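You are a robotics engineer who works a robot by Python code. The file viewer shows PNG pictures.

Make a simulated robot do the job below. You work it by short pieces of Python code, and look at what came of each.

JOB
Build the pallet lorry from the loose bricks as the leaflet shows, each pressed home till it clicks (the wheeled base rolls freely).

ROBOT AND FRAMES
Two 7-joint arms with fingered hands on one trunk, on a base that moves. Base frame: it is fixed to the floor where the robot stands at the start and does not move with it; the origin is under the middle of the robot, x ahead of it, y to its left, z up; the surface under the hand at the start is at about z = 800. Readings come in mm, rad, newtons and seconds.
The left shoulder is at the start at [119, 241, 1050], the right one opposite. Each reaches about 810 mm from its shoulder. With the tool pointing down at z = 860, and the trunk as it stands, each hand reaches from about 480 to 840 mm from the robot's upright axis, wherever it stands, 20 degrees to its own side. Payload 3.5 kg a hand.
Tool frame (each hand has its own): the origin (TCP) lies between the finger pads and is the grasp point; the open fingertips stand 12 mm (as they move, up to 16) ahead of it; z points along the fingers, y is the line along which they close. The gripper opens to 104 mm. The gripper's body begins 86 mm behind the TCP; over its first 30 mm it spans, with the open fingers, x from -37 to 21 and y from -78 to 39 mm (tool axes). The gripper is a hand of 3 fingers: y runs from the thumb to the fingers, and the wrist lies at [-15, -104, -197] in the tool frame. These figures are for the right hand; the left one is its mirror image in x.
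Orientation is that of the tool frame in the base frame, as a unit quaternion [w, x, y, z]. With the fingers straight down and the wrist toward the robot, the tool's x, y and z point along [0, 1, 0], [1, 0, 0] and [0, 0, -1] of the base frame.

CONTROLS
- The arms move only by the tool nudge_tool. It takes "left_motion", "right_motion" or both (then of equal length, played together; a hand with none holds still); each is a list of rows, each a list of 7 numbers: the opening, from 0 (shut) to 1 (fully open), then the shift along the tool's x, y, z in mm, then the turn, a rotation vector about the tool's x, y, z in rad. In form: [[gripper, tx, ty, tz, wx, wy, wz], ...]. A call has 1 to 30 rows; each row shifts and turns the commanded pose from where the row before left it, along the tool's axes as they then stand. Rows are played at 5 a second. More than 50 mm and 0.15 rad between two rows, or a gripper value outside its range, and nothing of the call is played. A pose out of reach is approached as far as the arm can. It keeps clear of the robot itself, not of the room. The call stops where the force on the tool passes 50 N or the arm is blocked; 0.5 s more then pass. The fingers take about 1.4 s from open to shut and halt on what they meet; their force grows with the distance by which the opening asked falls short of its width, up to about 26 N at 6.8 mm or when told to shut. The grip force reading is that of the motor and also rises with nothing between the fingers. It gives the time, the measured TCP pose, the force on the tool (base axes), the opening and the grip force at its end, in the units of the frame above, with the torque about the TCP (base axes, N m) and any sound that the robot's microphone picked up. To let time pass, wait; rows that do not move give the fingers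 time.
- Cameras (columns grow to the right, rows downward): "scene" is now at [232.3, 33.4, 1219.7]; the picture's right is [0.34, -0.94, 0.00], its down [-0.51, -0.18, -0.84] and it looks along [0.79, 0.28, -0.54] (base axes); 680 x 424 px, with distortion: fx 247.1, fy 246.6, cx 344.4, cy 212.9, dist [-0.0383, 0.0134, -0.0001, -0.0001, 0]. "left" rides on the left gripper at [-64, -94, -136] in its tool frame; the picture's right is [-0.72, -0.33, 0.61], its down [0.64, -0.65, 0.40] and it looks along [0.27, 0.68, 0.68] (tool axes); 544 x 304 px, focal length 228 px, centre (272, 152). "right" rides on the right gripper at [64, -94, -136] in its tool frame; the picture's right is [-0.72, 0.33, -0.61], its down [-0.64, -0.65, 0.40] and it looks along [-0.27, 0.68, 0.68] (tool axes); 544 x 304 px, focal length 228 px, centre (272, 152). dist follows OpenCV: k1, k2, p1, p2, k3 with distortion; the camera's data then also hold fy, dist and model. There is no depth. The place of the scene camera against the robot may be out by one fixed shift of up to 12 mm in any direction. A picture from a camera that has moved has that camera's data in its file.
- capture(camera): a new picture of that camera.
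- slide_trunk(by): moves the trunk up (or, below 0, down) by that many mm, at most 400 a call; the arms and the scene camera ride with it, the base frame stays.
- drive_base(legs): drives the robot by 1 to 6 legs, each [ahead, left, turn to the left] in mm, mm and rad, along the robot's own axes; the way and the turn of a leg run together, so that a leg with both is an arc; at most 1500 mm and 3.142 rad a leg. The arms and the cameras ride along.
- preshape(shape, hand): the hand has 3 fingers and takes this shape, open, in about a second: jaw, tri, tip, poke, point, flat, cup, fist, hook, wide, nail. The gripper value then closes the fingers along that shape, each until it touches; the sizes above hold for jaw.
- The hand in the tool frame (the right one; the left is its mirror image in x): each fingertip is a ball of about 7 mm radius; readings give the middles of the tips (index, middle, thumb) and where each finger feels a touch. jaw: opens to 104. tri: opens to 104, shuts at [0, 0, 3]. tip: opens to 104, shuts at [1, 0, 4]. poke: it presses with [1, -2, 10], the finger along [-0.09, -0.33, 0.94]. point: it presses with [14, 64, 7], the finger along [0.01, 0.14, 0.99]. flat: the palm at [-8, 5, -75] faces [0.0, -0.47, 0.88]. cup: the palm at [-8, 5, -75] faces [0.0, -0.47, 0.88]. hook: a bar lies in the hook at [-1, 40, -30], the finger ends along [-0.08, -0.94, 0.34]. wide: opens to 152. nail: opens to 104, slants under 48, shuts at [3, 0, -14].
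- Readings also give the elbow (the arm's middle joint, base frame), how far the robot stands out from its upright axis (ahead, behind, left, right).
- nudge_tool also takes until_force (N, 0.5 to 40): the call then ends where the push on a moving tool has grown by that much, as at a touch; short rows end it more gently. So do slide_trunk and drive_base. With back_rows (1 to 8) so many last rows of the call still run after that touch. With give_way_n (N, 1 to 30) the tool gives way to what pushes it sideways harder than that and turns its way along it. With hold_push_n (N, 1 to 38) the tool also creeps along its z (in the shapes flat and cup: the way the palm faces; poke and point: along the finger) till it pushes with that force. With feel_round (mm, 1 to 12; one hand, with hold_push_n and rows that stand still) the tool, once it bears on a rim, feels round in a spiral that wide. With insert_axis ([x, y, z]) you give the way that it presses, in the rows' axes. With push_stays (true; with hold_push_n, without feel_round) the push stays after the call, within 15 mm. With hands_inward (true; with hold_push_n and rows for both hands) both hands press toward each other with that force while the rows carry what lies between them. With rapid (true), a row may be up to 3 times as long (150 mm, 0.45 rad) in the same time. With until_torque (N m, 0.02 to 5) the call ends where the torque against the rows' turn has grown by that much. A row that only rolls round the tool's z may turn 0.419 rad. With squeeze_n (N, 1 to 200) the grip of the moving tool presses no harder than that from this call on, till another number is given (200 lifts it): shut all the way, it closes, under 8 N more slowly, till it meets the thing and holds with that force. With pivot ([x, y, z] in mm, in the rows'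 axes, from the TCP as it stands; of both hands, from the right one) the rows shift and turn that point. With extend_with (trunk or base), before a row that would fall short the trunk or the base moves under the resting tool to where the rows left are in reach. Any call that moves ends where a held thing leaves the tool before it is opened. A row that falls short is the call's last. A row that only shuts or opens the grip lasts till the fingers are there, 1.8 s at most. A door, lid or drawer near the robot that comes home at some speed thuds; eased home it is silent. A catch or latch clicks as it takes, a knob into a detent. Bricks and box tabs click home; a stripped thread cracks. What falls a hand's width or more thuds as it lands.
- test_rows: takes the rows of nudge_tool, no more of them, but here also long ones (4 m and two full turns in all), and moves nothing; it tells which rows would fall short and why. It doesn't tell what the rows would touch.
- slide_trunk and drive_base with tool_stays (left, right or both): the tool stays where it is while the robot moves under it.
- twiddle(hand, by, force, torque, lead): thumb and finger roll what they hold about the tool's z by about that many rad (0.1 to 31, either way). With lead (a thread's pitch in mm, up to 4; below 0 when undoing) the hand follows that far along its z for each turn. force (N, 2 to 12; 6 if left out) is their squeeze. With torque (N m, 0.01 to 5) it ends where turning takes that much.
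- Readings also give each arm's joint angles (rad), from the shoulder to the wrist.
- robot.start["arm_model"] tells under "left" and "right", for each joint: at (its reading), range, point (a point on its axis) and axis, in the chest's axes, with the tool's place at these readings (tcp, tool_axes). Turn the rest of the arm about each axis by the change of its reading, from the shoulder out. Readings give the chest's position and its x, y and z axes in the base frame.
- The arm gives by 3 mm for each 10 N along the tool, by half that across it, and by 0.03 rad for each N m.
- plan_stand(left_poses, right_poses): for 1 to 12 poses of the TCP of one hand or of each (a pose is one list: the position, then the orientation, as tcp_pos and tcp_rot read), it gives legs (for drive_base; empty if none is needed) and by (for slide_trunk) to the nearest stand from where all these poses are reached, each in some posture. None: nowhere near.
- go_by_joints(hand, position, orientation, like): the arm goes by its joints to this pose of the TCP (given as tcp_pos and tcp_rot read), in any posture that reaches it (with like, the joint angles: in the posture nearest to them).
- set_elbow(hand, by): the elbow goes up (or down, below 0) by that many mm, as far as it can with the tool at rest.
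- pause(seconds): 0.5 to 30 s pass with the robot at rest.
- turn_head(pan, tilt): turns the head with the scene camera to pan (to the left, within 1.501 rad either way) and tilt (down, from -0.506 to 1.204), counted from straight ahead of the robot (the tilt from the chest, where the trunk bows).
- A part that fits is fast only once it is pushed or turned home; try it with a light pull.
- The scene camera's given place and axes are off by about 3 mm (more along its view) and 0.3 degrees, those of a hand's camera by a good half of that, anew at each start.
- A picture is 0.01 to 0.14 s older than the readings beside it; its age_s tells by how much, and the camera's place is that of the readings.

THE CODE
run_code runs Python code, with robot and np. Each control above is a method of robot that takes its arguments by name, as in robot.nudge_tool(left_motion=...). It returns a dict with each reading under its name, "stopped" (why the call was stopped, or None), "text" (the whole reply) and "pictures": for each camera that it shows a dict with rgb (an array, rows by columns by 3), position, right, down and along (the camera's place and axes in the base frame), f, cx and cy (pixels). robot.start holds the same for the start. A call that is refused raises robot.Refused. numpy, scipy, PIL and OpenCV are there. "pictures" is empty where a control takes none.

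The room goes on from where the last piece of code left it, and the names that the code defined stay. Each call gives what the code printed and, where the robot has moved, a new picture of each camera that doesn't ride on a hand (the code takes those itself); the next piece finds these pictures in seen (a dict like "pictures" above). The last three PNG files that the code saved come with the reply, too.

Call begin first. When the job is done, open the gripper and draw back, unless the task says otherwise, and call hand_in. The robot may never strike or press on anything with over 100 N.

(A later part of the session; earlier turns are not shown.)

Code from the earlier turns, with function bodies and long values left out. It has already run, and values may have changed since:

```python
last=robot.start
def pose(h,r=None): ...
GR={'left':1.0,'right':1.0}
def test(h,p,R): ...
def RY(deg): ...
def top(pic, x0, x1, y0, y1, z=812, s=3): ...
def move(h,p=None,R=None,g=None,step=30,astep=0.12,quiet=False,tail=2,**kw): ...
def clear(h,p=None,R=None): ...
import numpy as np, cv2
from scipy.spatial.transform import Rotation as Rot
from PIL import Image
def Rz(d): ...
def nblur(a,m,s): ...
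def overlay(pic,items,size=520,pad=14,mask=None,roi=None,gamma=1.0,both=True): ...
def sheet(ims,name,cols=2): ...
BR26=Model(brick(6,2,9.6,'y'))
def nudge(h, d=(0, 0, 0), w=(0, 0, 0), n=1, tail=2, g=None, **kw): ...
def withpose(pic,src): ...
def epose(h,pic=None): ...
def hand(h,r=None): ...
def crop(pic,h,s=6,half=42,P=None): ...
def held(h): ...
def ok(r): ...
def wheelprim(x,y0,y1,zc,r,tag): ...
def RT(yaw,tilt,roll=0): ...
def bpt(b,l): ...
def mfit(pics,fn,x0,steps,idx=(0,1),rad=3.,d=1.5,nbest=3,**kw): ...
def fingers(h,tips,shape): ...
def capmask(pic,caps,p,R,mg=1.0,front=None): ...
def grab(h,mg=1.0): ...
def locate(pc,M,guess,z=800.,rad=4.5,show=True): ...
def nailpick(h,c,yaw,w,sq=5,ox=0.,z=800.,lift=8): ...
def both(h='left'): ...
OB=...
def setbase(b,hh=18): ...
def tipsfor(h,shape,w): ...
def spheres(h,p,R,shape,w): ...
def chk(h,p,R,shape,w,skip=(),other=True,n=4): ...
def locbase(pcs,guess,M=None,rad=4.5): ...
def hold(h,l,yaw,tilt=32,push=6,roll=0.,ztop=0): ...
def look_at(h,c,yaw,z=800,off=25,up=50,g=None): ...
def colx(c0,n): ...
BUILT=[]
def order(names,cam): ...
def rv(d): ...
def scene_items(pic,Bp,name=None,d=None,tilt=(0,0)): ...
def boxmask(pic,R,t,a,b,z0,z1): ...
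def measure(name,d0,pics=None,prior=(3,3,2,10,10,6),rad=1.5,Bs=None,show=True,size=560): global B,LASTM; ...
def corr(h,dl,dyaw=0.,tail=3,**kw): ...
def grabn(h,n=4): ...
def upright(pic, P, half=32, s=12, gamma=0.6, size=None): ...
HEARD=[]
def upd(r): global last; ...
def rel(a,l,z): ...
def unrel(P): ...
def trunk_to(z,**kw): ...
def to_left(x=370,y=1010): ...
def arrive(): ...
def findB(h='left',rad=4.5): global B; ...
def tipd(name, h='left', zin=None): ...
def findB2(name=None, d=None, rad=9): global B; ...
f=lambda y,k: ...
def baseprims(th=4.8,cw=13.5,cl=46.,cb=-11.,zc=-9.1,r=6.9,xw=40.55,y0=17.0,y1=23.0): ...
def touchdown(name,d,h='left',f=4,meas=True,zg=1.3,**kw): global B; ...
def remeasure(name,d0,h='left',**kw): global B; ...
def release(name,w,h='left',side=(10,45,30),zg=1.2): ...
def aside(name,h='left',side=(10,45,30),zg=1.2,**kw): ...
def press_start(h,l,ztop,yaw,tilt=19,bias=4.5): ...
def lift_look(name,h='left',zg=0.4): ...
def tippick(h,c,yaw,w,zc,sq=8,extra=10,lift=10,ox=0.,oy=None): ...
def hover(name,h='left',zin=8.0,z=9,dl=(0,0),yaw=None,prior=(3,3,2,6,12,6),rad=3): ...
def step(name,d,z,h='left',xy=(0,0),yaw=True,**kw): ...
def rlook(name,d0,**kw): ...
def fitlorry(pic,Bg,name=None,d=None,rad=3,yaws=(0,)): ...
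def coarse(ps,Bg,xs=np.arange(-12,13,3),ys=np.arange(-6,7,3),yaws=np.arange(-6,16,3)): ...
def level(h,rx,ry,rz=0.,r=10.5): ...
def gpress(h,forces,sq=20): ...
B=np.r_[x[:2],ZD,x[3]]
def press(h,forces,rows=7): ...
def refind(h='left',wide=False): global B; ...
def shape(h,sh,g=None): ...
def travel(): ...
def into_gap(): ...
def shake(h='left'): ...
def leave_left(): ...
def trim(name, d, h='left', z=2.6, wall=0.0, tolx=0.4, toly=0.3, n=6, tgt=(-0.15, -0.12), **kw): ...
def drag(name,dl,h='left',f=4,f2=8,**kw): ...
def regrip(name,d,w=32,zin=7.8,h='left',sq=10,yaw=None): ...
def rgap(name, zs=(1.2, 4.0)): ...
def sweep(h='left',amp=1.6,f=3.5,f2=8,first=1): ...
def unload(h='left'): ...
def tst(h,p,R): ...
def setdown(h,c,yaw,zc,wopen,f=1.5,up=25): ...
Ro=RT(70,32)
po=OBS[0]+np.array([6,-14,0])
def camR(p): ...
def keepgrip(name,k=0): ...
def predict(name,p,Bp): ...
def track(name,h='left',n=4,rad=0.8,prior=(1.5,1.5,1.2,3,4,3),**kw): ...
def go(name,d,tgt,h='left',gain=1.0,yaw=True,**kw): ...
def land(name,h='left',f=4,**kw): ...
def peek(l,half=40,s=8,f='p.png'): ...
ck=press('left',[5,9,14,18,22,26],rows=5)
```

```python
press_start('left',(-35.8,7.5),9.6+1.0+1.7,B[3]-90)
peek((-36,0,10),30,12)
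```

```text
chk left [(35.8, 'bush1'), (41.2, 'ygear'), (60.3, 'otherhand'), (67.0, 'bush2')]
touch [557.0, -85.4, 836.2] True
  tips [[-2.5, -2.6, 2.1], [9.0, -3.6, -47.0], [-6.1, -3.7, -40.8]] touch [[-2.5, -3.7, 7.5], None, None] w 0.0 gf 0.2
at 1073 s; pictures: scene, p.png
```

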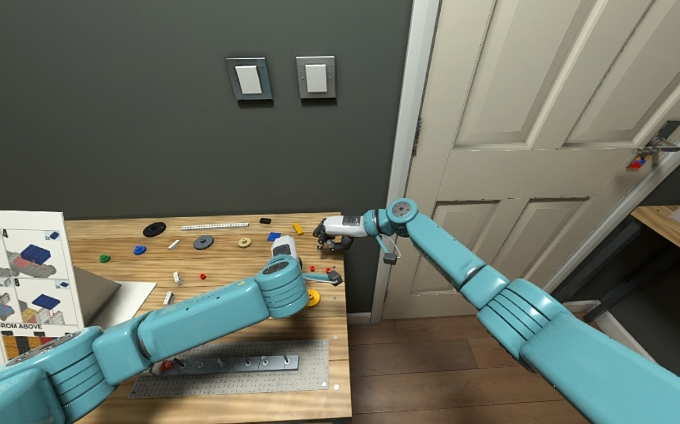

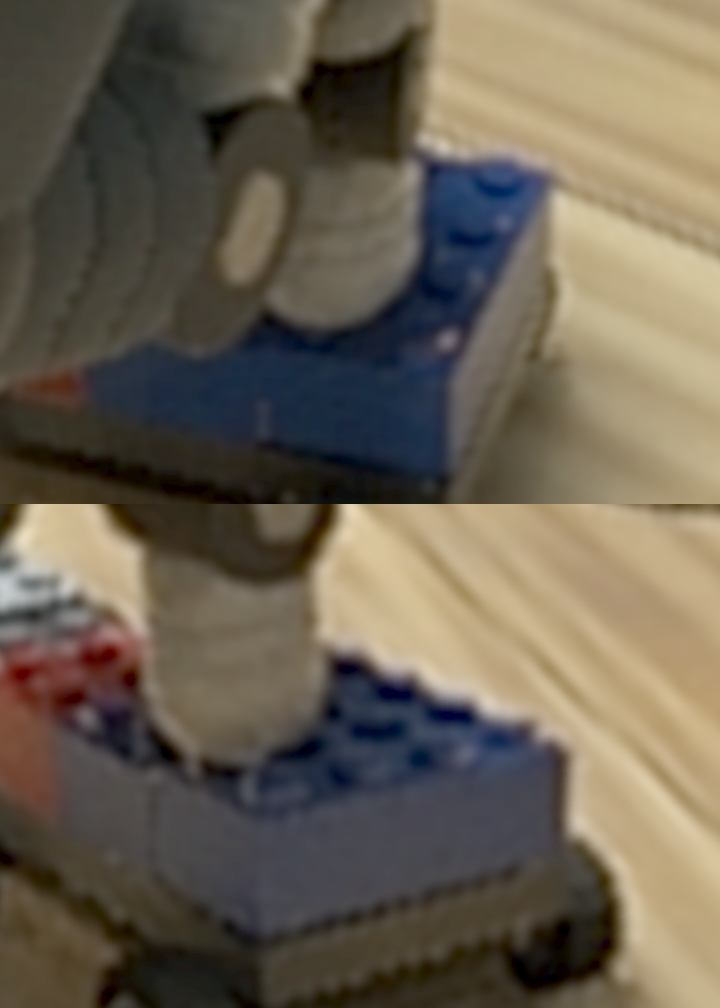

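```python
ck=press('left',[5,10,15,19,23,26],rows=5);print(ck)
peek((-36,0,10),30,12)
d=lift_look('blueB',zg=0.2)
```

```text
5 [556.6, -85.5, 835.9] [-1.0, -0.5, 5.3] [-2.0, 0.2, 2.5] None
10 [557.0, -86.3, 836.0] [-0.3, 0.1, 9.2] [-2.0, 0.2, 2.5] None
15 [557.4, -86.1, 836.2] [-0.3, 0.2, 14.3] [-2.0, 0.2, 2.5] None
19 [559.6, -85.1, 835.7] [5.4, 0.8, 19.9] [-3.6, -3.5, 1.9] None
23 [558.5, -85.5, 834.1] [2.7, 0.6, 23.3] [-3.3, -6.1, -0.3] None
GUARD
False
  lorry by left [561.71 -52.09 815.73  99.53] [0.04 0.04 0.09 0.04] [0.52]
  lorry by right [560.42 -48.22 816.06  99.38] [0.09 0.23 0.1  0.07] [0.468]
  part blueB d [ 1.15 -0.64 -0.36  0.32 -0.29  0.09] sd [0.05 0.06 0.06 0.22 0.3  0.18] [0.521, 0.453]
at 1084 s; pictures: scene, p.png, ov.png
```

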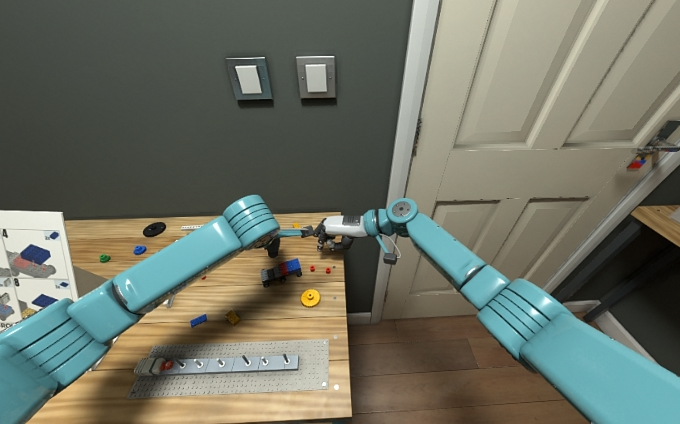

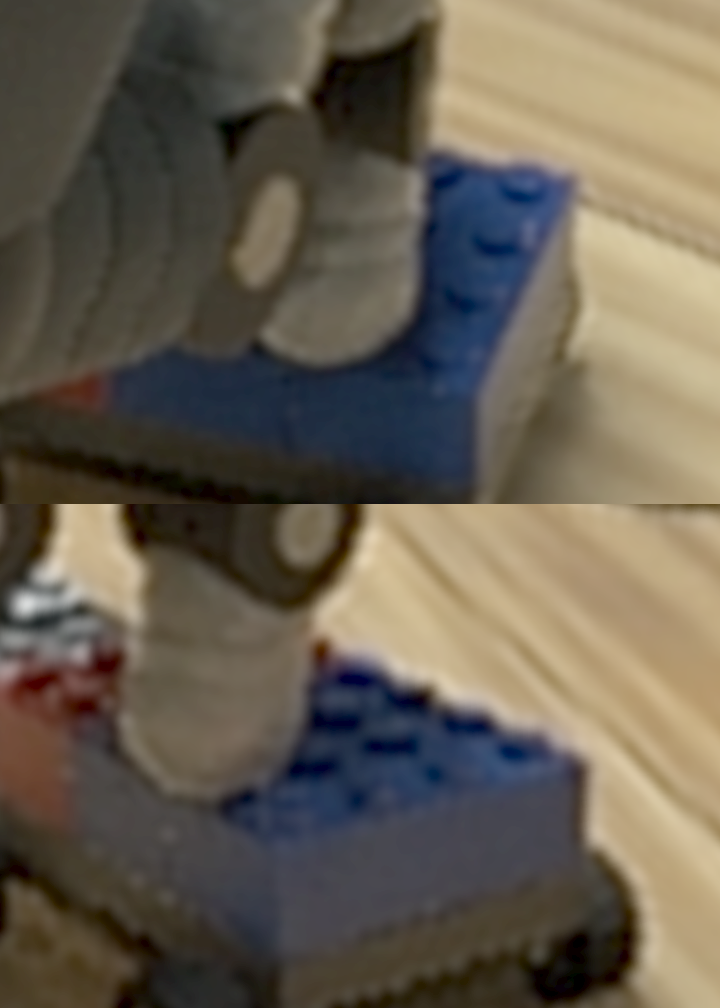

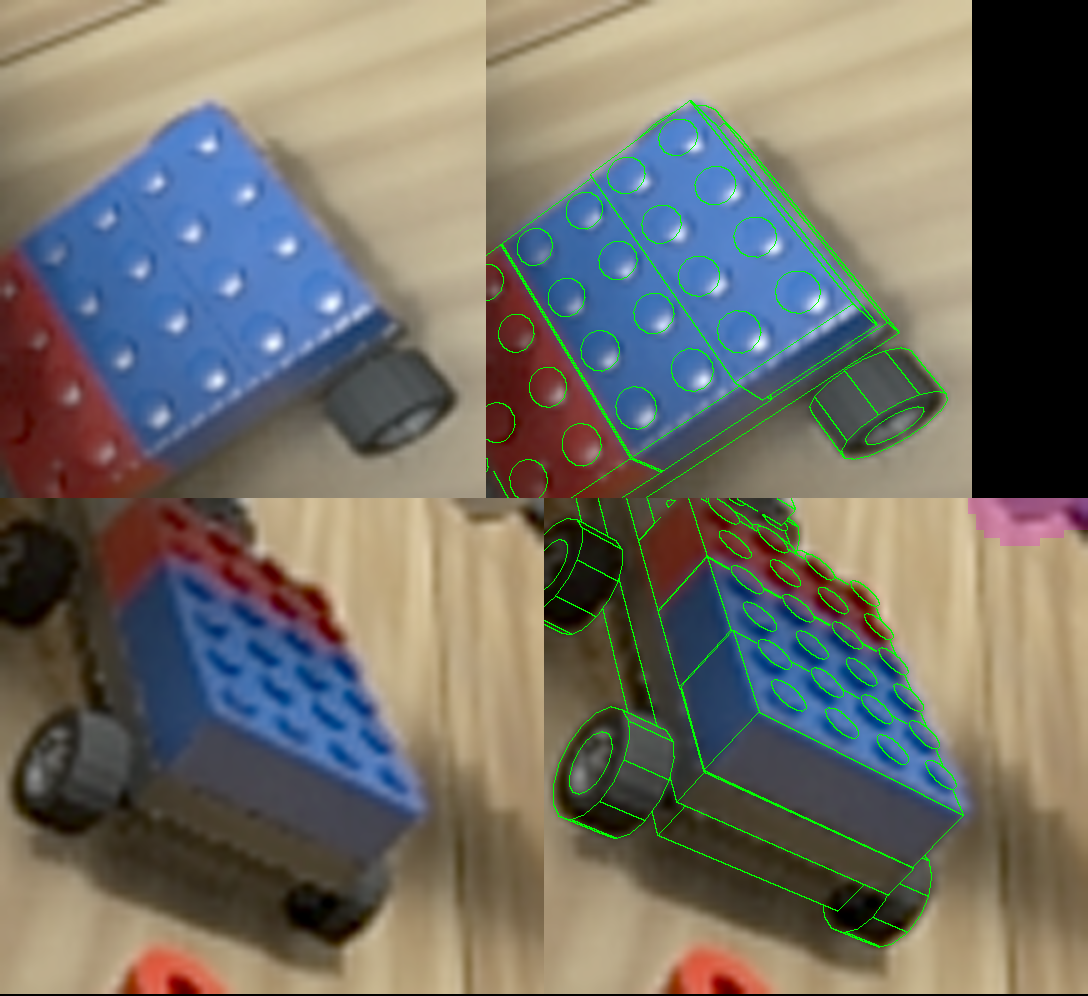

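```python
press_start('left',(-36.3,2.5),9.6+0.2+1.7,B[3]-90)
peek((-36,0,10),30,12,'p0.png')
ck=press('left',[6,12,18,23,27,31],rows=5);print(ck)
peek((-36,0,10),30,12)
```

```text
chk left [(34.4, 'bush1'), (43.4, 'ygear'), (56.7, 'otherhand'), (65.3, 'bush2')]
touch [560.9, -85.8, 836.4] True
  tips [[-2.2, 0.6, 2.3], [9.0, -3.6, -47.0], [-6.8, -2.9, -41.1]] touch [[-2.7, -1.8, 9.0], None, None] w 0.0 gf 0.1
6 [560.7, -85.9, 836.1] [-0.3, 0.1, 5.6] [-2.2, 0.6, 2.3] None
12 [560.6, -88.0, 836.0] [-1.7, -0.7, 11.5] [-2.2, 0.6, 2.3] None
18 [560.1, -88.5, 835.7] [-1.4, 0.0, 18.5] [-2.2, 0.6, 2.3] None
23 [560.9, -88.5, 835.9] [-1.2, -1.0, 22.3] [-1.9, -0.6, 3.1] None
   !!! 1095.7 heard: click
27 [561.9, -87.7, 835.5] [-2.3, 0.4, 26.0] [-1.9, 0.9, 3.1] None
True
at 1096 s; pictures: scene, p0.png, p.png
```

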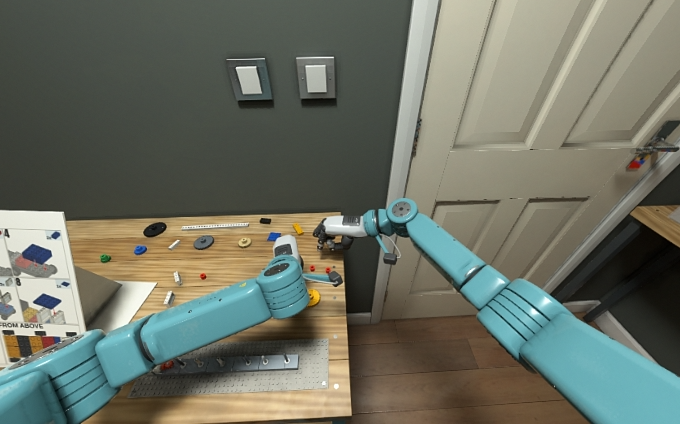

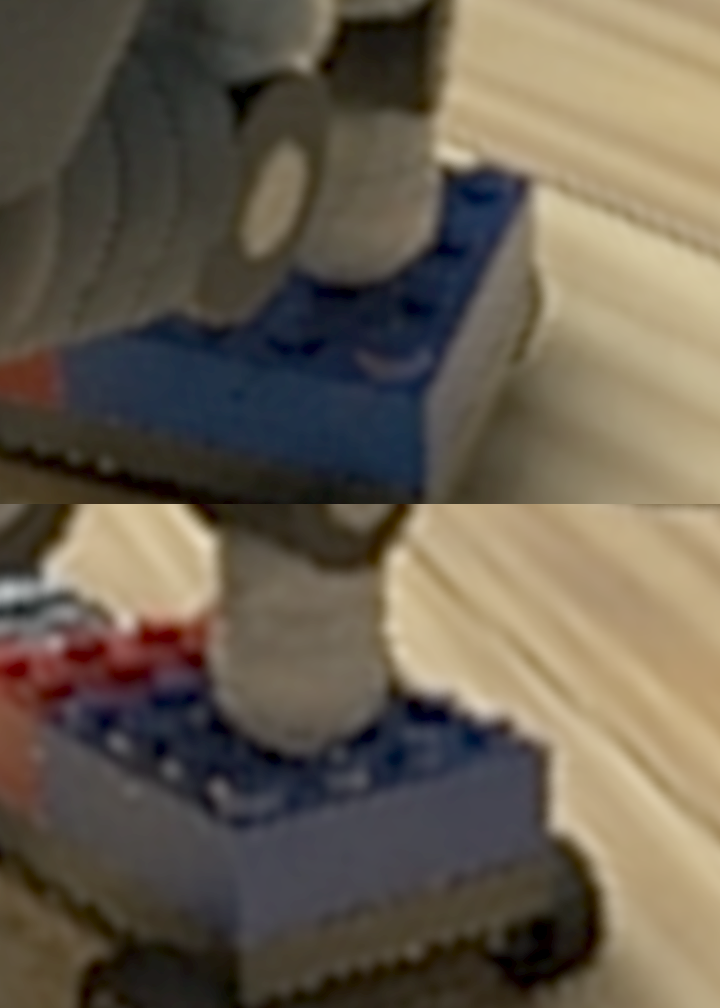

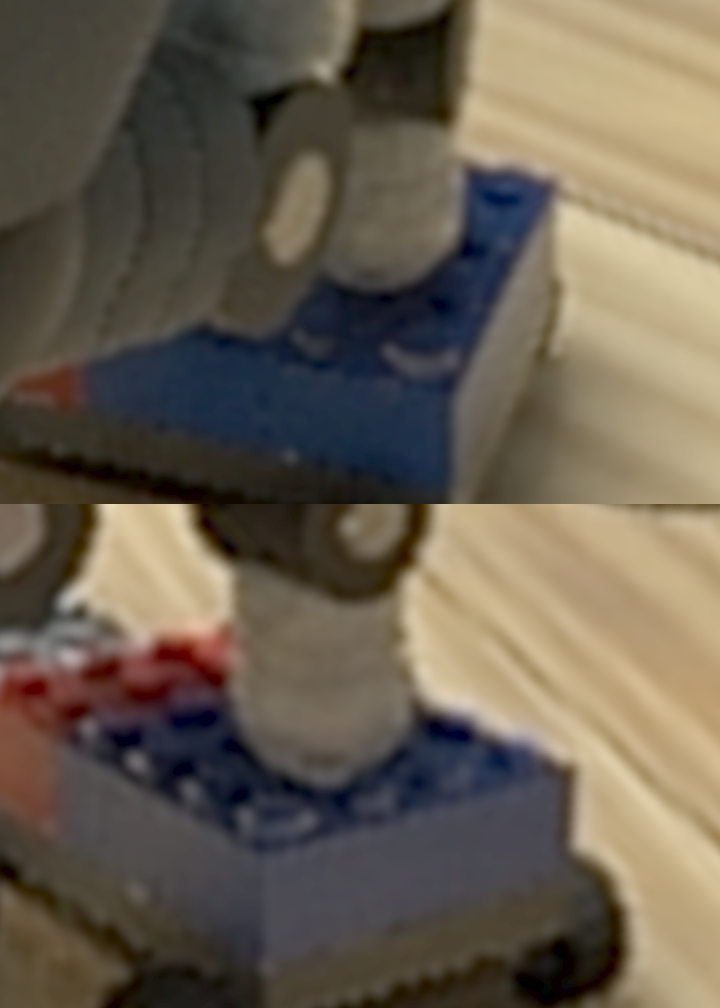

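```python
d=lift_look('blueB',zg=0.0);BUILT.append('blueB')
for h,p,th in [('left',(718,-103,812),-73),('left',(718,-103,812),17),('right',(718,-103,812),17),('right',(718,-103,812),107),('left',(778,-6,812),-15),('left',(778,-6,812),75),('left',(702,-33,800),-16)]:
    r=test(h,p,RY(th));print(h,p,th,r['text'].split('\n')[0][:330])
```

```text
lorry by left [562.25 -52.1  815.84  99.54] [0.04 0.04 0.09 0.04] [0.521]
  lorry by right [559.96 -48.07 815.55  99.47] [0.08 0.22 0.1  0.07] [0.473]
  part blueB d [ 1.18 -0.51 -0.56  0.85 -1.03  0.13] sd [0.05 0.06 0.07 0.23 0.31 0.19] [0.512, 0.47]
left (718, -103, 812) -73 left hand would fall short: row 9, 10 (row 9: the arm is stretched; short by 13.0 mm and 0.122 rad; the last pose is in reach with the trunk moved by -200.0 mm; with extend_with the robot looks for a place from which the rows are in reach)
left (718, -103, 812) 17 left hand would fall short: row 4 (row 4: the arm is stretched; short by 10.0 mm and 0.0 rad; the last pose is in reach with the trunk moved by -100.0 mm; with extend_with the robot looks for a place from which the rows are in reach)
right (718, -103, 812) 17 right hand would fall short: row 6, 7, 8 (row 6: the arm is stretched; short by 16.0 mm and 0.122 rad; the last pose is in reach with the trunk moved by -150.0 mm; with extend_with the robot looks for a place from which the rows are in reach)
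right (718, -103, 812) 107 right hand would fall short: row 2, 3, 4, 5, 6 (row 2: the arm is stretched; short by 24.0 mm and 0.14 rad; no clear posture reaches the last pose from here; it does with the base 141.0 mm ahead and 141.0 to the left and the trunk moved by -150.0; with extend_with the robot looks for a place from which the rows are in reach)
left (778, -6, 812) -15 left hand would fall short: row 5 (row 5: the arm is stretched; short by 27.0 mm and 0.052 rad; the last pose is in reach with the trunk moved by -150.0 mm; with extend_with the robot looks for a place from which the rows are in reach)
left (778, -6, 812) 75 left hand would fall short: row 5, 6, 7, 8 (row 5: the arm is stretched; short by 5.0 mm and 0.017 rad; no clear posture reaches the last pose from here; it does with the base 100.0 mm ahead and 0.0 to the left and the trunk moved by -150.0; with extend_with the robot looks for a place from which the rows are in reach)
left (702, -33, 800) -16 every row is in reach
at 1100 s; pictures: scene, ov.png
```

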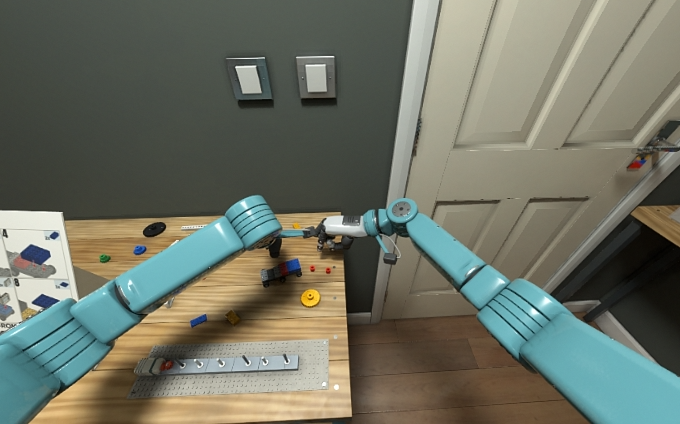

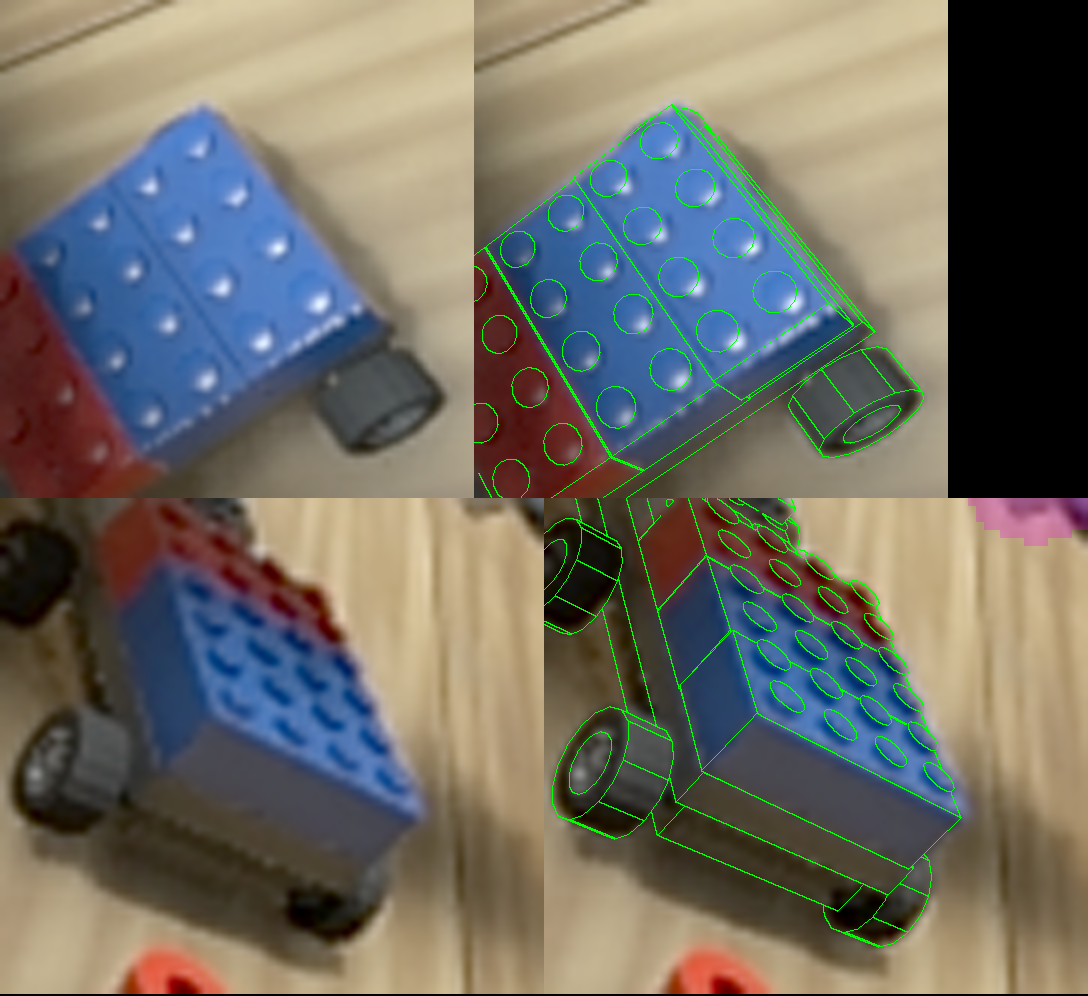

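```python
OBS=(pose('right')[0].copy(),pose('right')[1].copy())
ok(nudge('right',(-40,-130,70),n=5));clear('right')
ok(nudge('left',(0,0,20),n=2,tail=0));shape('left','tip',g=58/104)
ok(move('left',(680,-75,870),RY(17),quiet=True));clear('left');print(last['left_elbow'],last['right_elbow'])
ok(trunk_to(1060,tool_stays='both'));clear('left');print(last['left_elbow'],last['right_elbow'],last['chest position'],last['chest axes'][0])
for h,p,th in [('left',(718,-103,812),-73),('left',(718,-103,812),17),('left',(778,-6,812),-15),('left',(778,-6,812),75)]:
    r=test(h,p,RY(th));print(h,p,th,r['text'].split('\n')[0][:330])
pc=look_at('left',(718,-103),17,up=52)
x,ov=locate(pc,BR26,[718,-103,17]);sheet([ov],'ov.png',1);print(last['left_elbow'],last['left_tcp_pos'])
```

```text
right (wall,leaflet) {'tcp': (225, 569), 'wrist': (246, 739), 'cam': (316, 685), 'fore': (336, 762), 'elbow': (515, 831)}
left (wall,leaflet) {'tcp': (131, 406), 'wrist': (230, 355), 'cam': (186, 435), 'fore': (306, 292), 'elbow': (459, 223)}
[377.6, 104.3, 1048.6] [217.9, -504.9, 998.2]
left (wall,leaflet) {'tcp': (132, 406), 'wrist': (230, 356), 'cam': (187, 436), 'fore': (290, 286), 'elbow': (408, 167)}
[432.0, 123.3, 969.2] [249.3, -545.7, 918.1] [82.3, -106.6, 1060.1] [0.9505, -0.1494, -0.2725]
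left (718, -103, 812) -73 every row is in reach
left (718, -103, 812) 17 every row is in reach
left (778, -6, 812) -15 every row is in reach
left (778, -6, 812) 75 left hand would fall short: row 5, 6, 7 (row 5: the arm is stretched; short by 9.0 mm and 0.07 rad; the last pose is in reach with the trunk moved by -150.0 mm; with extend_with the robot looks for a place from which the rows are in reach)
left (wall,leaflet) {'tcp': (99, 427), 'wrist': (199, 361), 'cam': (155, 445), 'fore': (269, 292), 'elbow': (409, 184)}
loc [ 713.74 -102.63   19.46] [0.06 0.04 0.15] [0.475]
[428.1, 107.2, 972.3] [711.2, -77.8, 851.8]
at 1111 s; pictures: scene, ov.png
```

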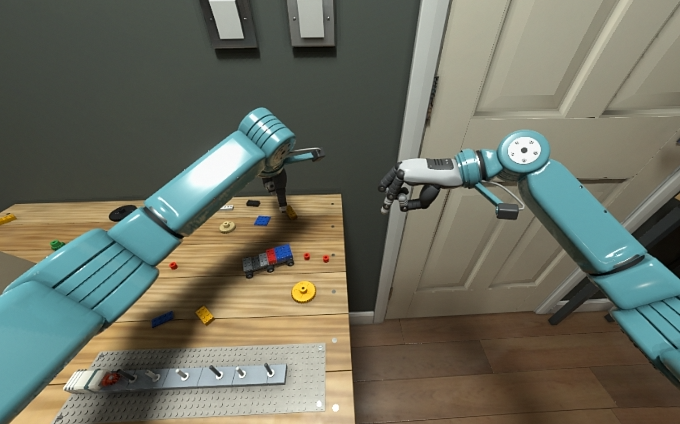

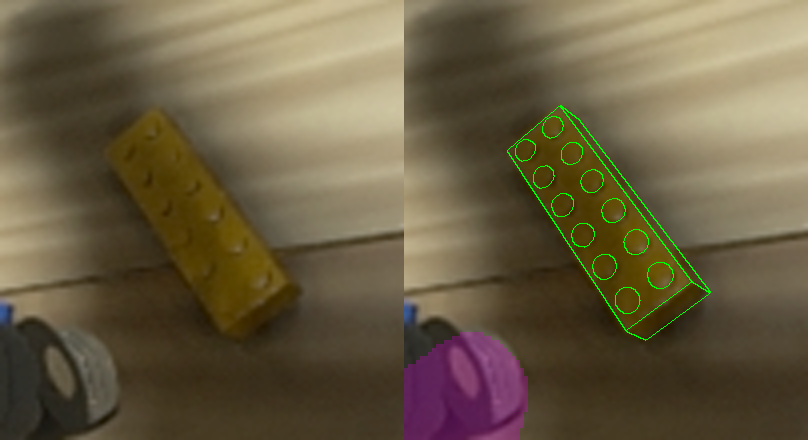

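```python
ye1=x.copy();th=ye1[2]-90
pc=look_at('left',ye1[:2],th,up=45,off=20,g=26/104)
x,ov=locate(pc,BR26,ye1);ye1=x.copy();th=ye1[2]-90
m=chk('left',(*ye1[:2],811.7),RY(th),'tip',26,skip=('yel',));assert m>2
tippick('left',ye1[:2],th,16,808.4,sq=10,lift=12,ox=-0.5)
sheet([ov,crop(grab('left'),'left',half=55,s=5)],'ov.png',1)
```

```text
left (wall,leaflet) {'tcp': (78, 453), 'wrist': (117, 300), 'cam': (180, 317), 'fore': (210, 244), 'elbow': (397, 219)}
loc [ 710.86 -104.49   19.  ] [0.04 0.03 0.11] [0.408]
chk left [(23.4, 'p44'), (77.8, 'black'), (93.2, 'beige'), (101.1, 'wheels')]
at [710.8, -104.5, 813.4] want [ 710.98 -103.28  811.8 ]
shut [710.8, -104.5, 813.5] [1.1, 0.8, 0.0] None
  tips [[-1.1, 10.8, 4.3], [9.3, -3.0, -56.4], [-0.3, -14.1, 3.1]] touch [[-0.8, 7.4, 3.7], None, [-0.6, -8.7, 3.3]] w 11.4 gf 10.1
lift [711.7, -103.5, 824.6] None
  tips [[-1.1, 10.8, 4.3], [8.9, -2.0, -59.4], [-0.3, -14.1, 3.1]] touch [[-1.0, 6.2, 3.6], None, [-0.1, -9.3, 3.8]] w 11.4 gf 10.4
at 1121 s; pictures: scene, ov.png
```

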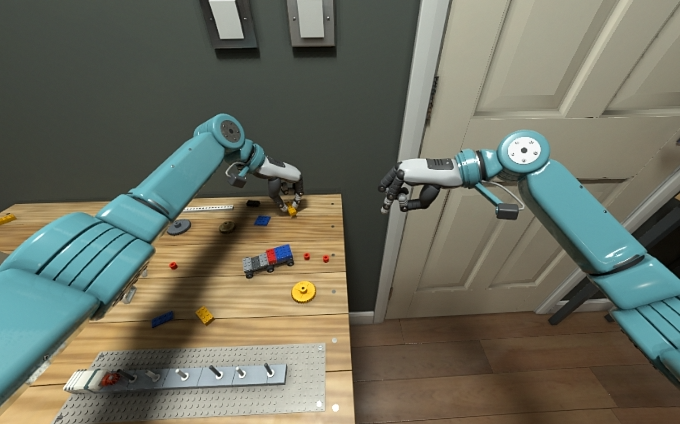

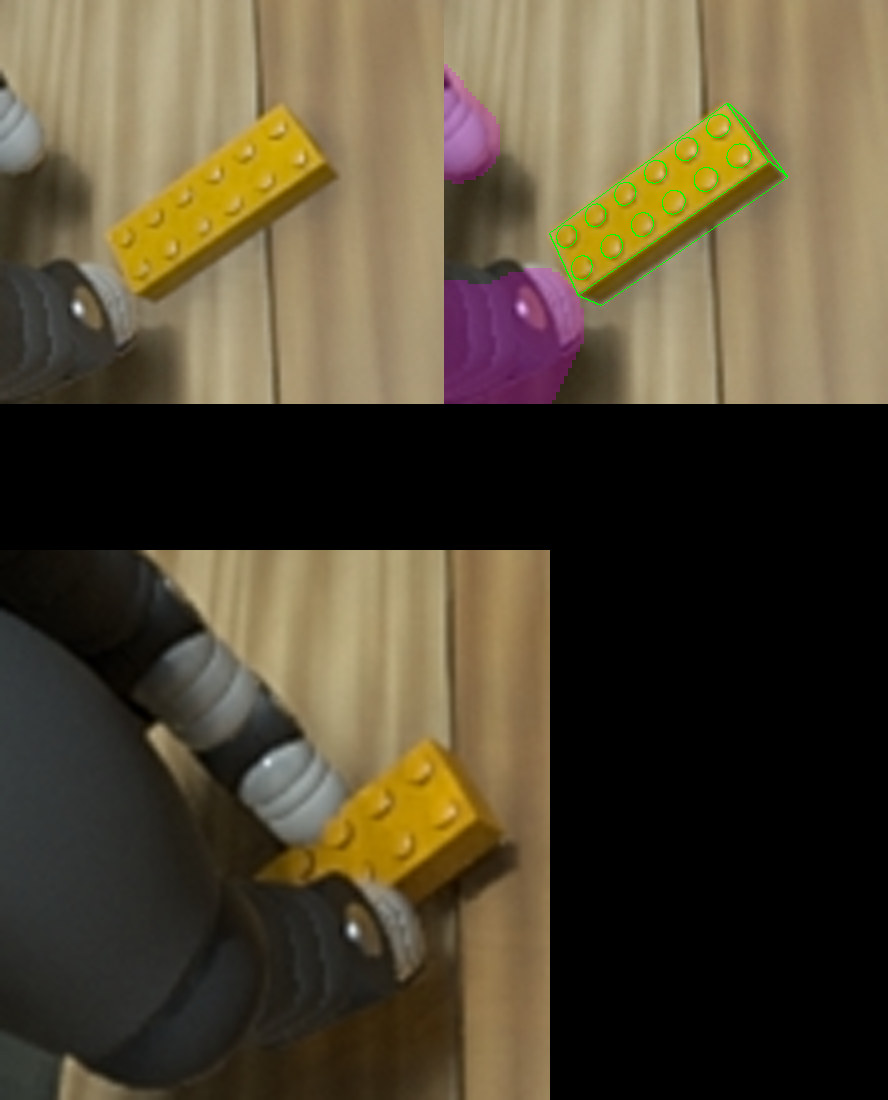

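```python
del OB['yel']
ok(nudge('left',(0,0,16),n=2,tail=0))
ok(move('left',(625,-35,848),RY(B[3]-90),step=15,astep=0.1,quiet=True));hand('left')
ok(trunk_to(1165,tool_stays='both'));hand('left');print(last['left_elbow'],last['left_tcp_pos']);clear('left')
Ro=RT(66,32);po=np.array([585,-112,856.])
chk('right',po,Ro,'poke',0)
ok(move('right',po+[-10,-45,15],Ro,quiet=True));ok(move('right',po,Ro,quiet=True,step=12))
setbase(B)
d=hover('yelB',zin=8.7,z=9,dl=(4,0));keepgrip('yelB')
```

```text
tips [[-1.1, 10.8, 4.3], [8.9, -2.0, -59.4], [-0.3, -14.1, 3.1]] touch [[-0.8, 6.8, 3.6], None, [0.1, -8.6, 5.5]] w 11.8 gf 10.1
the held thing left the tool; the commanded pose is now the measured one
Traceback (most recent call last):
  File "code140", line 4, in <module>
    ok(trunk_to(1165,tool_stays='both'));hand('left');print(last['left_elbow'],last['left_tcp_pos']);clear('left')
    ~~^^^^^^^^^^^^^^^^^^^^^^^^^^^^^^^^^^
  File "code24", line 5, in ok
    if r['stopped']: raise Exception('stopped: '+str(r['stopped']))
                     ^^^^^^^^^^^^^^^^^^^^^^^^^^^^^^^^^^^^^^^^^^^^^^
Exception: stopped: the held thing left the tool; the commanded pose is now the measured one
at 1128 s; pictures: scene
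```

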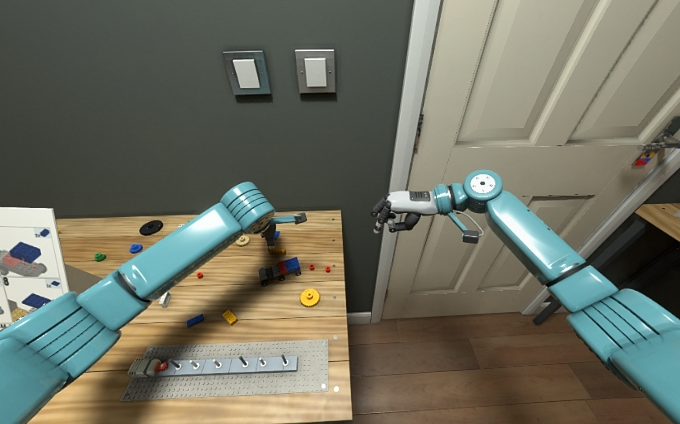

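```python
print(last['text']);print(HEARD[-3:])
ok(nudge('left',(0,15,10),n=2,g=30/104,tail=4))
pc=grab('left');sheet([pc['rgb'],cv2.resize(seen['scene']['rgb'][200:320,220:360],None,fx=4,fy=4,interpolation=cv2.INTER_CUBIC)],'ov.png',1)
Image.fromarray(top(pc,540,720,-130,50,z=805,s=4).astype(np.uint8)).save('p.png')
```

```text
t: 1127.6
left_tcp_pos: [626.1, -37.0, 844.3]
left_tcp_rot: [0.003, 0.646, 0.764, -0.001]
left_ft_force: [0.5, 1.2, 0.4]
left_wrist_torque: [0.01, 0.0, 0.01]
left_grip_width: 0.1
left_grip_force: 1.6
left_shape: tip
left_fingertips: [[-0.6, 7.8, 3.7], [8.4, -3.2, -47.4], [0.0, -8.1, 3.1]]
left_joint angles: [1.131, 0.393, -1.007, 1.508, 0.379, -1.532, 1.154]
left_elbow: [358.8, 186.9, 996.0]
right_tcp_pos: [548.9, -288.0, 913.8]
right_tcp_rot: [0.049, 0.168, 0.948, 0.267]
right_ft_force: [-0.1, 0.4, 0.1]
right_wrist_torque: [0.0, -0.04, 0.01]
right_grip_width: 0.0
right_grip_force: 0.2
right_shape: poke
right_fingertips: [[2.0, 1.0, 3.4], [-9.2, -4.2, -47.2], [6.2, -3.4, -41.2]]
right_joint angles: [1.011, 0.525, -0.639, 1.271, 1.861, -1.154, -1.143]
right_elbow: [221.5, -511.2, 987.2]
trunk travel left (down, up): [-248.0, 506.0]
robot x, y, heading: [-15.9, -91.8, -0.153]
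stands out: [667.0, 240.0, 409.0, 452.0]
chest position: [46.9, -100.7, 1155.0]
chest axes: [[0.9731, -0.1529, -0.1723], [0.1553, 0.9879, 0.0], [0.1702, -0.0268, 0.985]]
head pan, tilt: [-0.052, 0.7]
stopped: the held thing left the tool; the commanded pose is now the measured one
[(795.0, 'heard: click'), (972.9, 'heard: click'), (1095.7, 'heard: click')]
at 1129 s; pictures: scene, ov.png, p.png
```

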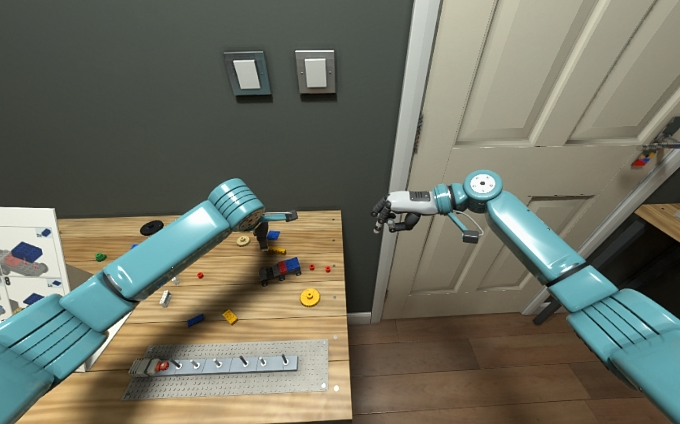

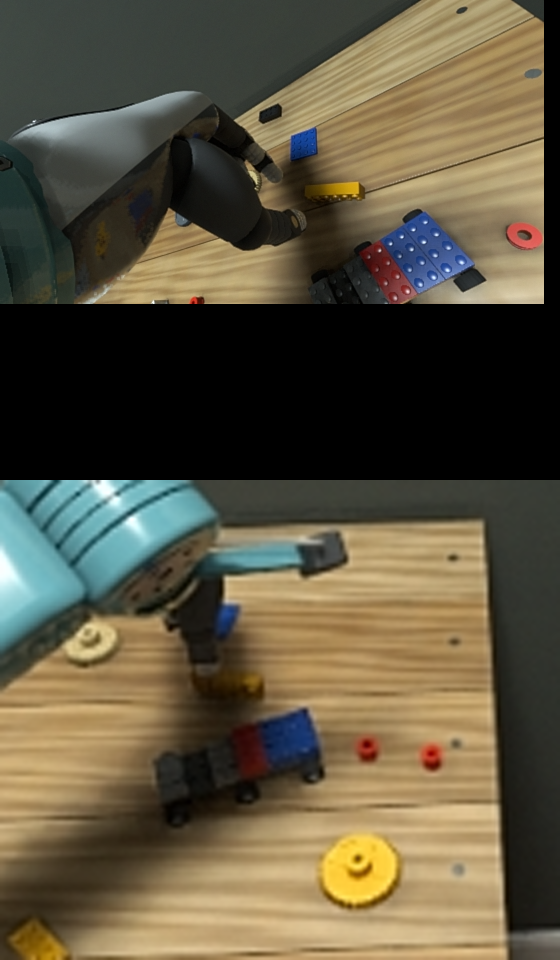

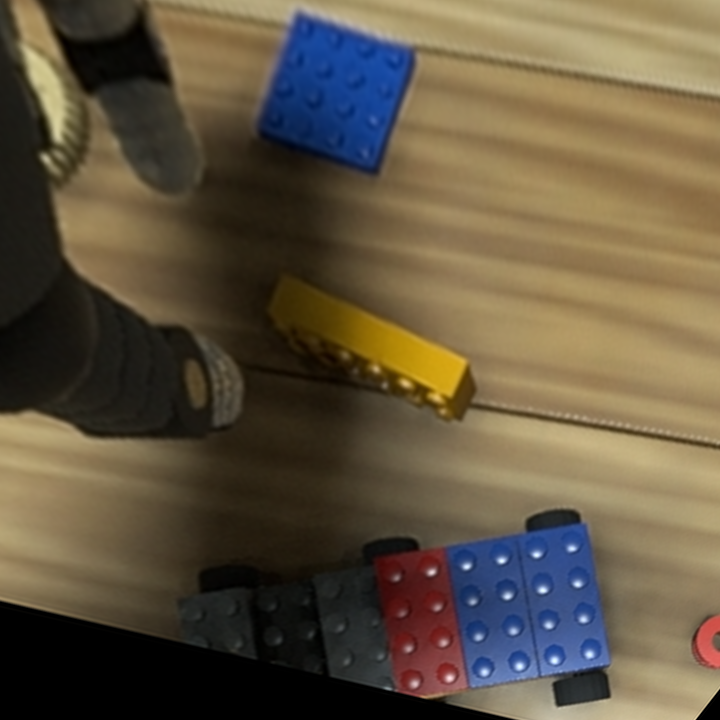

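```python
Rs=Rot.from_euler('x',-90,degrees=True).as_matrix()
def locside(pc,M,guess,hw=8,rad=5):
    f=lambda y,_:(pc,[(M,Rz(y[2])@Rs,np.r_[y[:2],800+hw])])
    x,sd,co=mfit([pc],f,guess,[.3,.3,1],rad=rad);print('loc',x,sd,co)
    return x,overlay(pc,f(x,0)[1],pad=25,mask=pc['mask'],gamma=0.75)
x,ov=locside(pc,BR26,[635,-42,66]);sheet([ov],'ov.png',1)
ys=x.copy();cs=np.r_[ys[:2],808]+Rz(ys[2])@np.array([0,4.8,0]);print(cs)
def RL(th,lean): # lean>0: wrist moves to the tool's +x side
    return RY(th)@Rot.from_rotvec([0,-np.radians(lean),0]).as_matrix()
print(RL(ys[2],40)@np.array([0,0,-1.]))
for ln in(45,35,0,-20):
    R=RL(ys[2],ln);p=cs-R@np.array([0,0,3.6]);chk('left',p,R,'tip',58);print(test('left',p,R)['text'].split('\n')[0][:200])
```

```text
loc [634.24 -47.12  65.28] [0.03 0.05 0.14] [0.449]
[629.88 -45.12 808.  ]
[-0.58  0.27  0.77]
chk left [(0.9, 'wheels'), (2.5, 'base'), (37.1, 'beige'), (37.5, 'p44')]
every row is in reach
chk left [(4.2, 'wheels'), (6.8, 'base'), (36.4, 'beige'), (37.5, 'p44')]
every row is in reach
chk left [(12.8, 'wheels'), (17.5, 'base'), (33.1, 'beige'), (37.5, 'p44')]
every row is in reach
chk left [(16.0, 'wheels'), (22.3, 'base'), (31.2, 'beige'), (34.0, 'p44')]
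left hand would fall short: row 6, 7 (row 6: the arm is stretched; short by 5.0 mm and 0.105 rad; the last pose is in reach with the trunk moved by -200.0 mm; with extend_with the robot looks for a pl
at 1129 s; pictures: scene, ov.png
```

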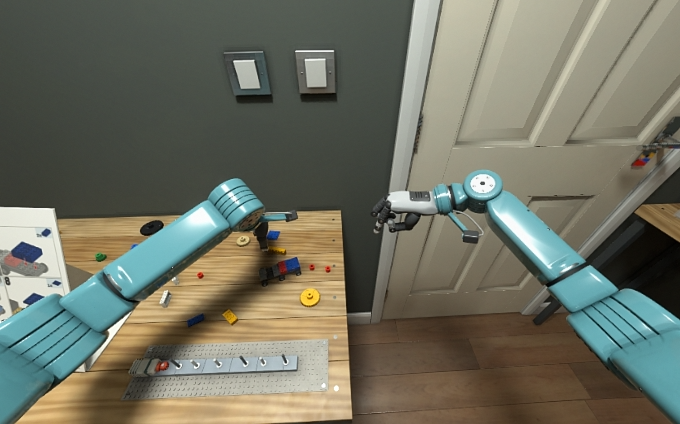

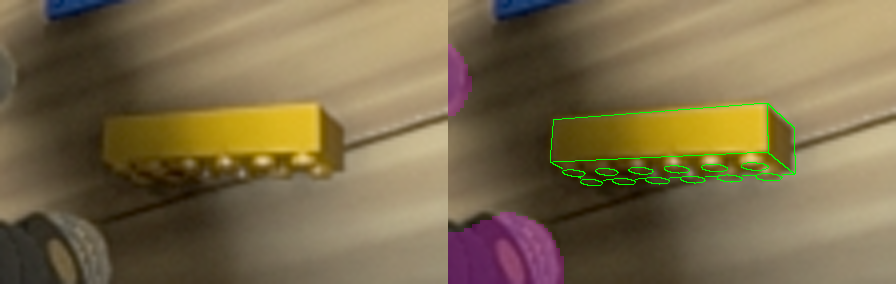

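```python
th=ys[2];R=RL(th,20)
gp=cs+Rz(th)@np.array([0,0.6,0.8])   # grip point on the end faces
p=gp-R@np.array([-0.4,1.1,3.6])
chk('left',p,R,'tip',58)
for ln in(-40,):
    R2=RL(55,ln);p2=np.array([545,80,812.]);chk('left',p2,R2,'tip',60);print(test('left',p2,R2)['text'].split('\n')[0][:200]);clear('left',p2,R2)
ok(move('left',p+[0,0,40],R,g=60/104,quiet=True,tail=4))
pc=grab('left');x,ov=locside(pc,BR26,ys);sheet([ov],'ov.png',1);print(last['left_tcp_pos'],p+[0,0,40],last['left_elbow'])
```

```text
chk left [(7.5, 'wheels'), (10.7, 'base'), (36.5, 'beige'), (38.7, 'p44')]
chk left [(18.5, 'bush3'), (26.8, 'base'), (29.5, 'wheels'), (31.5, 'y24')]
every row is in reach
left (wall,leaflet) {'tcp': (290, 239), 'wrist': (230, 347), 'cam': (207, 378), 'fore': (318, 253), 'elbow': (495, 162)}
loc [635.17 -45.5   64.42] [0.11 0.17 0.36] [0.721]
[629.0, -46.8, 851.1] [627.42 -45.19 852.05] [346.9, 110.1, 973.7]
at 1132 s; pictures: scene, ov.png
```

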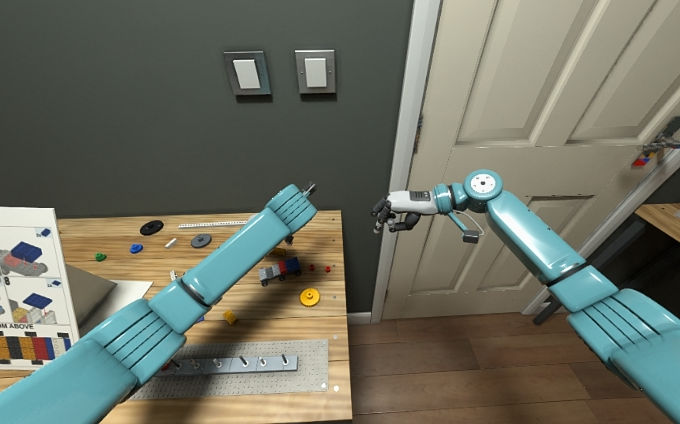

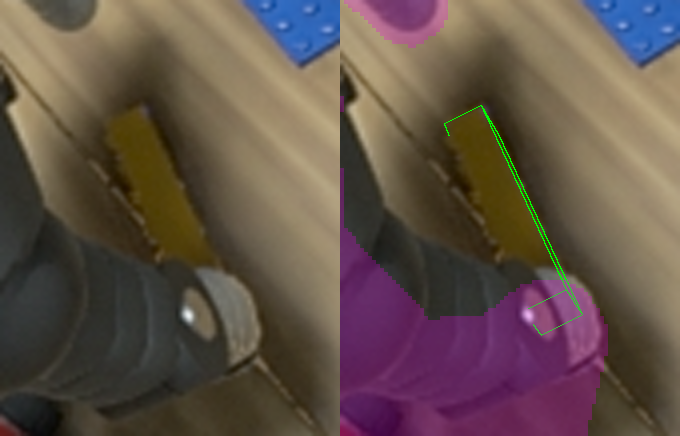

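```python
ys=(ys+x)/2;cs=np.r_[ys[:2],808]+Rz(ys[2])@np.array([0,4.8,0]);gp=cs+Rz(th)@np.array([0,0.4,0.8]);p=gp-R@np.array([-0.7,1.1,3.6])
ok(move('left',p+[0,0,16],R,quiet=True,tail=3,step=10));e=p+[0,0,16]-pose('left')[0]
r=nudge('left',np.array([0,0,-16])+e*0.5,n=8,tail=2,until_force=2.5);print(r['left_tcp_pos'],p,r['stopped']);hand('left')
pc=grab('left');x,ov=locside(pc,BR26,ys,rad=3)
cs2=np.r_[x[:2],808]+Rz(x[2])@np.array([0,4.8,0]);print('centre in tool',pc['R'].T@(cs2-pc['tcp']))
sheet([ov],'ov.png',1)
```

```text
[627.0, -44.4, 812.7] [627.82 -44.32 811.94] None
  tips [[-0.9, 37.2, 4.2], [8.4, -3.2, -47.4], [0.2, -38.9, 3.5]] touch None w 59.7 gf 0.0
loc [635.72 -45.49  64.76] [0.05 0.09 0.15] [0.521]
centre in tool [-1.9   2.54  5.47]
at 1135 s; pictures: scene, ov.png
```

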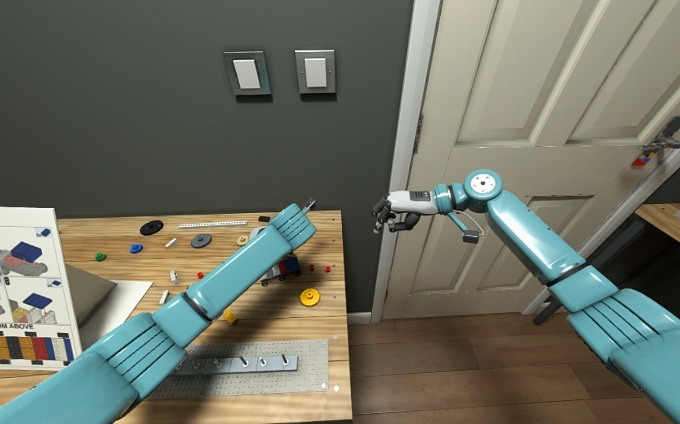

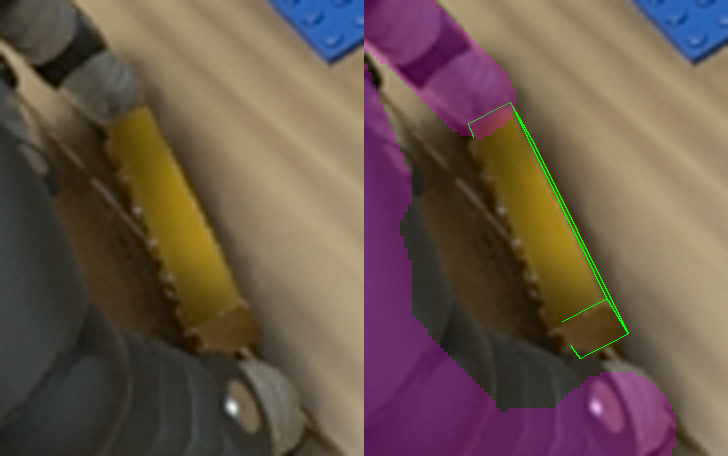

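```python
GR['left']=0.
r=upd(robot.nudge_tool(left_motion=[[0]*7]*3,squeeze_n=10));hand('left')
ok(nudge('left',(0,0,12),n=3));hand('left');a=crop(grab('left'),'left',half=60,s=4)
t=last['left_touch'];assert t and t[0] and t[2]
ok(nudge('left',(0,0,12),n=2,tail=0))
ok(move('left',(622,45,836),R,step=15,quiet=True,tail=0));ok(move('left',(545,80,832),RL(58,20),step=15,quiet=True));hand('left')
R2=RL(58,-40);ok(move('left',(545,80,830),R2,astep=0.1,quiet=True,tail=3));hand('left');clear('left')
sheet([a,crop(grab('left'),'left',half=60,s=4)],'ov.png',2)
```

```text
tips [[-0.3, 26.8, 3.7], [9.2, -3.1, -54.8], [-0.1, -30.0, 3.5]] touch [[0.0, 22.6, 4.0], None, [0.0, -25.6, 2.4]] w 42.5 gf 10.6
  tips [[-0.3, 26.8, 3.7], [8.6, -2.1, -57.5], [-0.1, -30.0, 3.5]] touch [[-0.1, 22.7, 4.3], None, [0.4, -25.1, 3.0]] w 42.5 gf 10.2
  tips [[-0.3, 26.8, 3.7], [8.6, -2.1, -57.5], [-0.1, -30.0, 3.5]] touch [[1.1, 22.7, 3.8], None, [0.2, -24.4, 2.7]] w 42.5 gf 9.7
  tips [[-0.3, 26.8, 3.7], [8.6, -2.1, -57.5], [-0.1, -30.0, 3.5]] touch [[0.1, 22.4, 4.0], None, [-0.3, -25.2, 3.4]] w 42.4 gf 9.8
left (wall,leaflet) {'tcp': (289, 234), 'wrist': (223, 341), 'cam': (199, 373), 'fore': (295, 274), 'elbow': (439, 208)}
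at 1145 s; pictures: scene, ov.png
```

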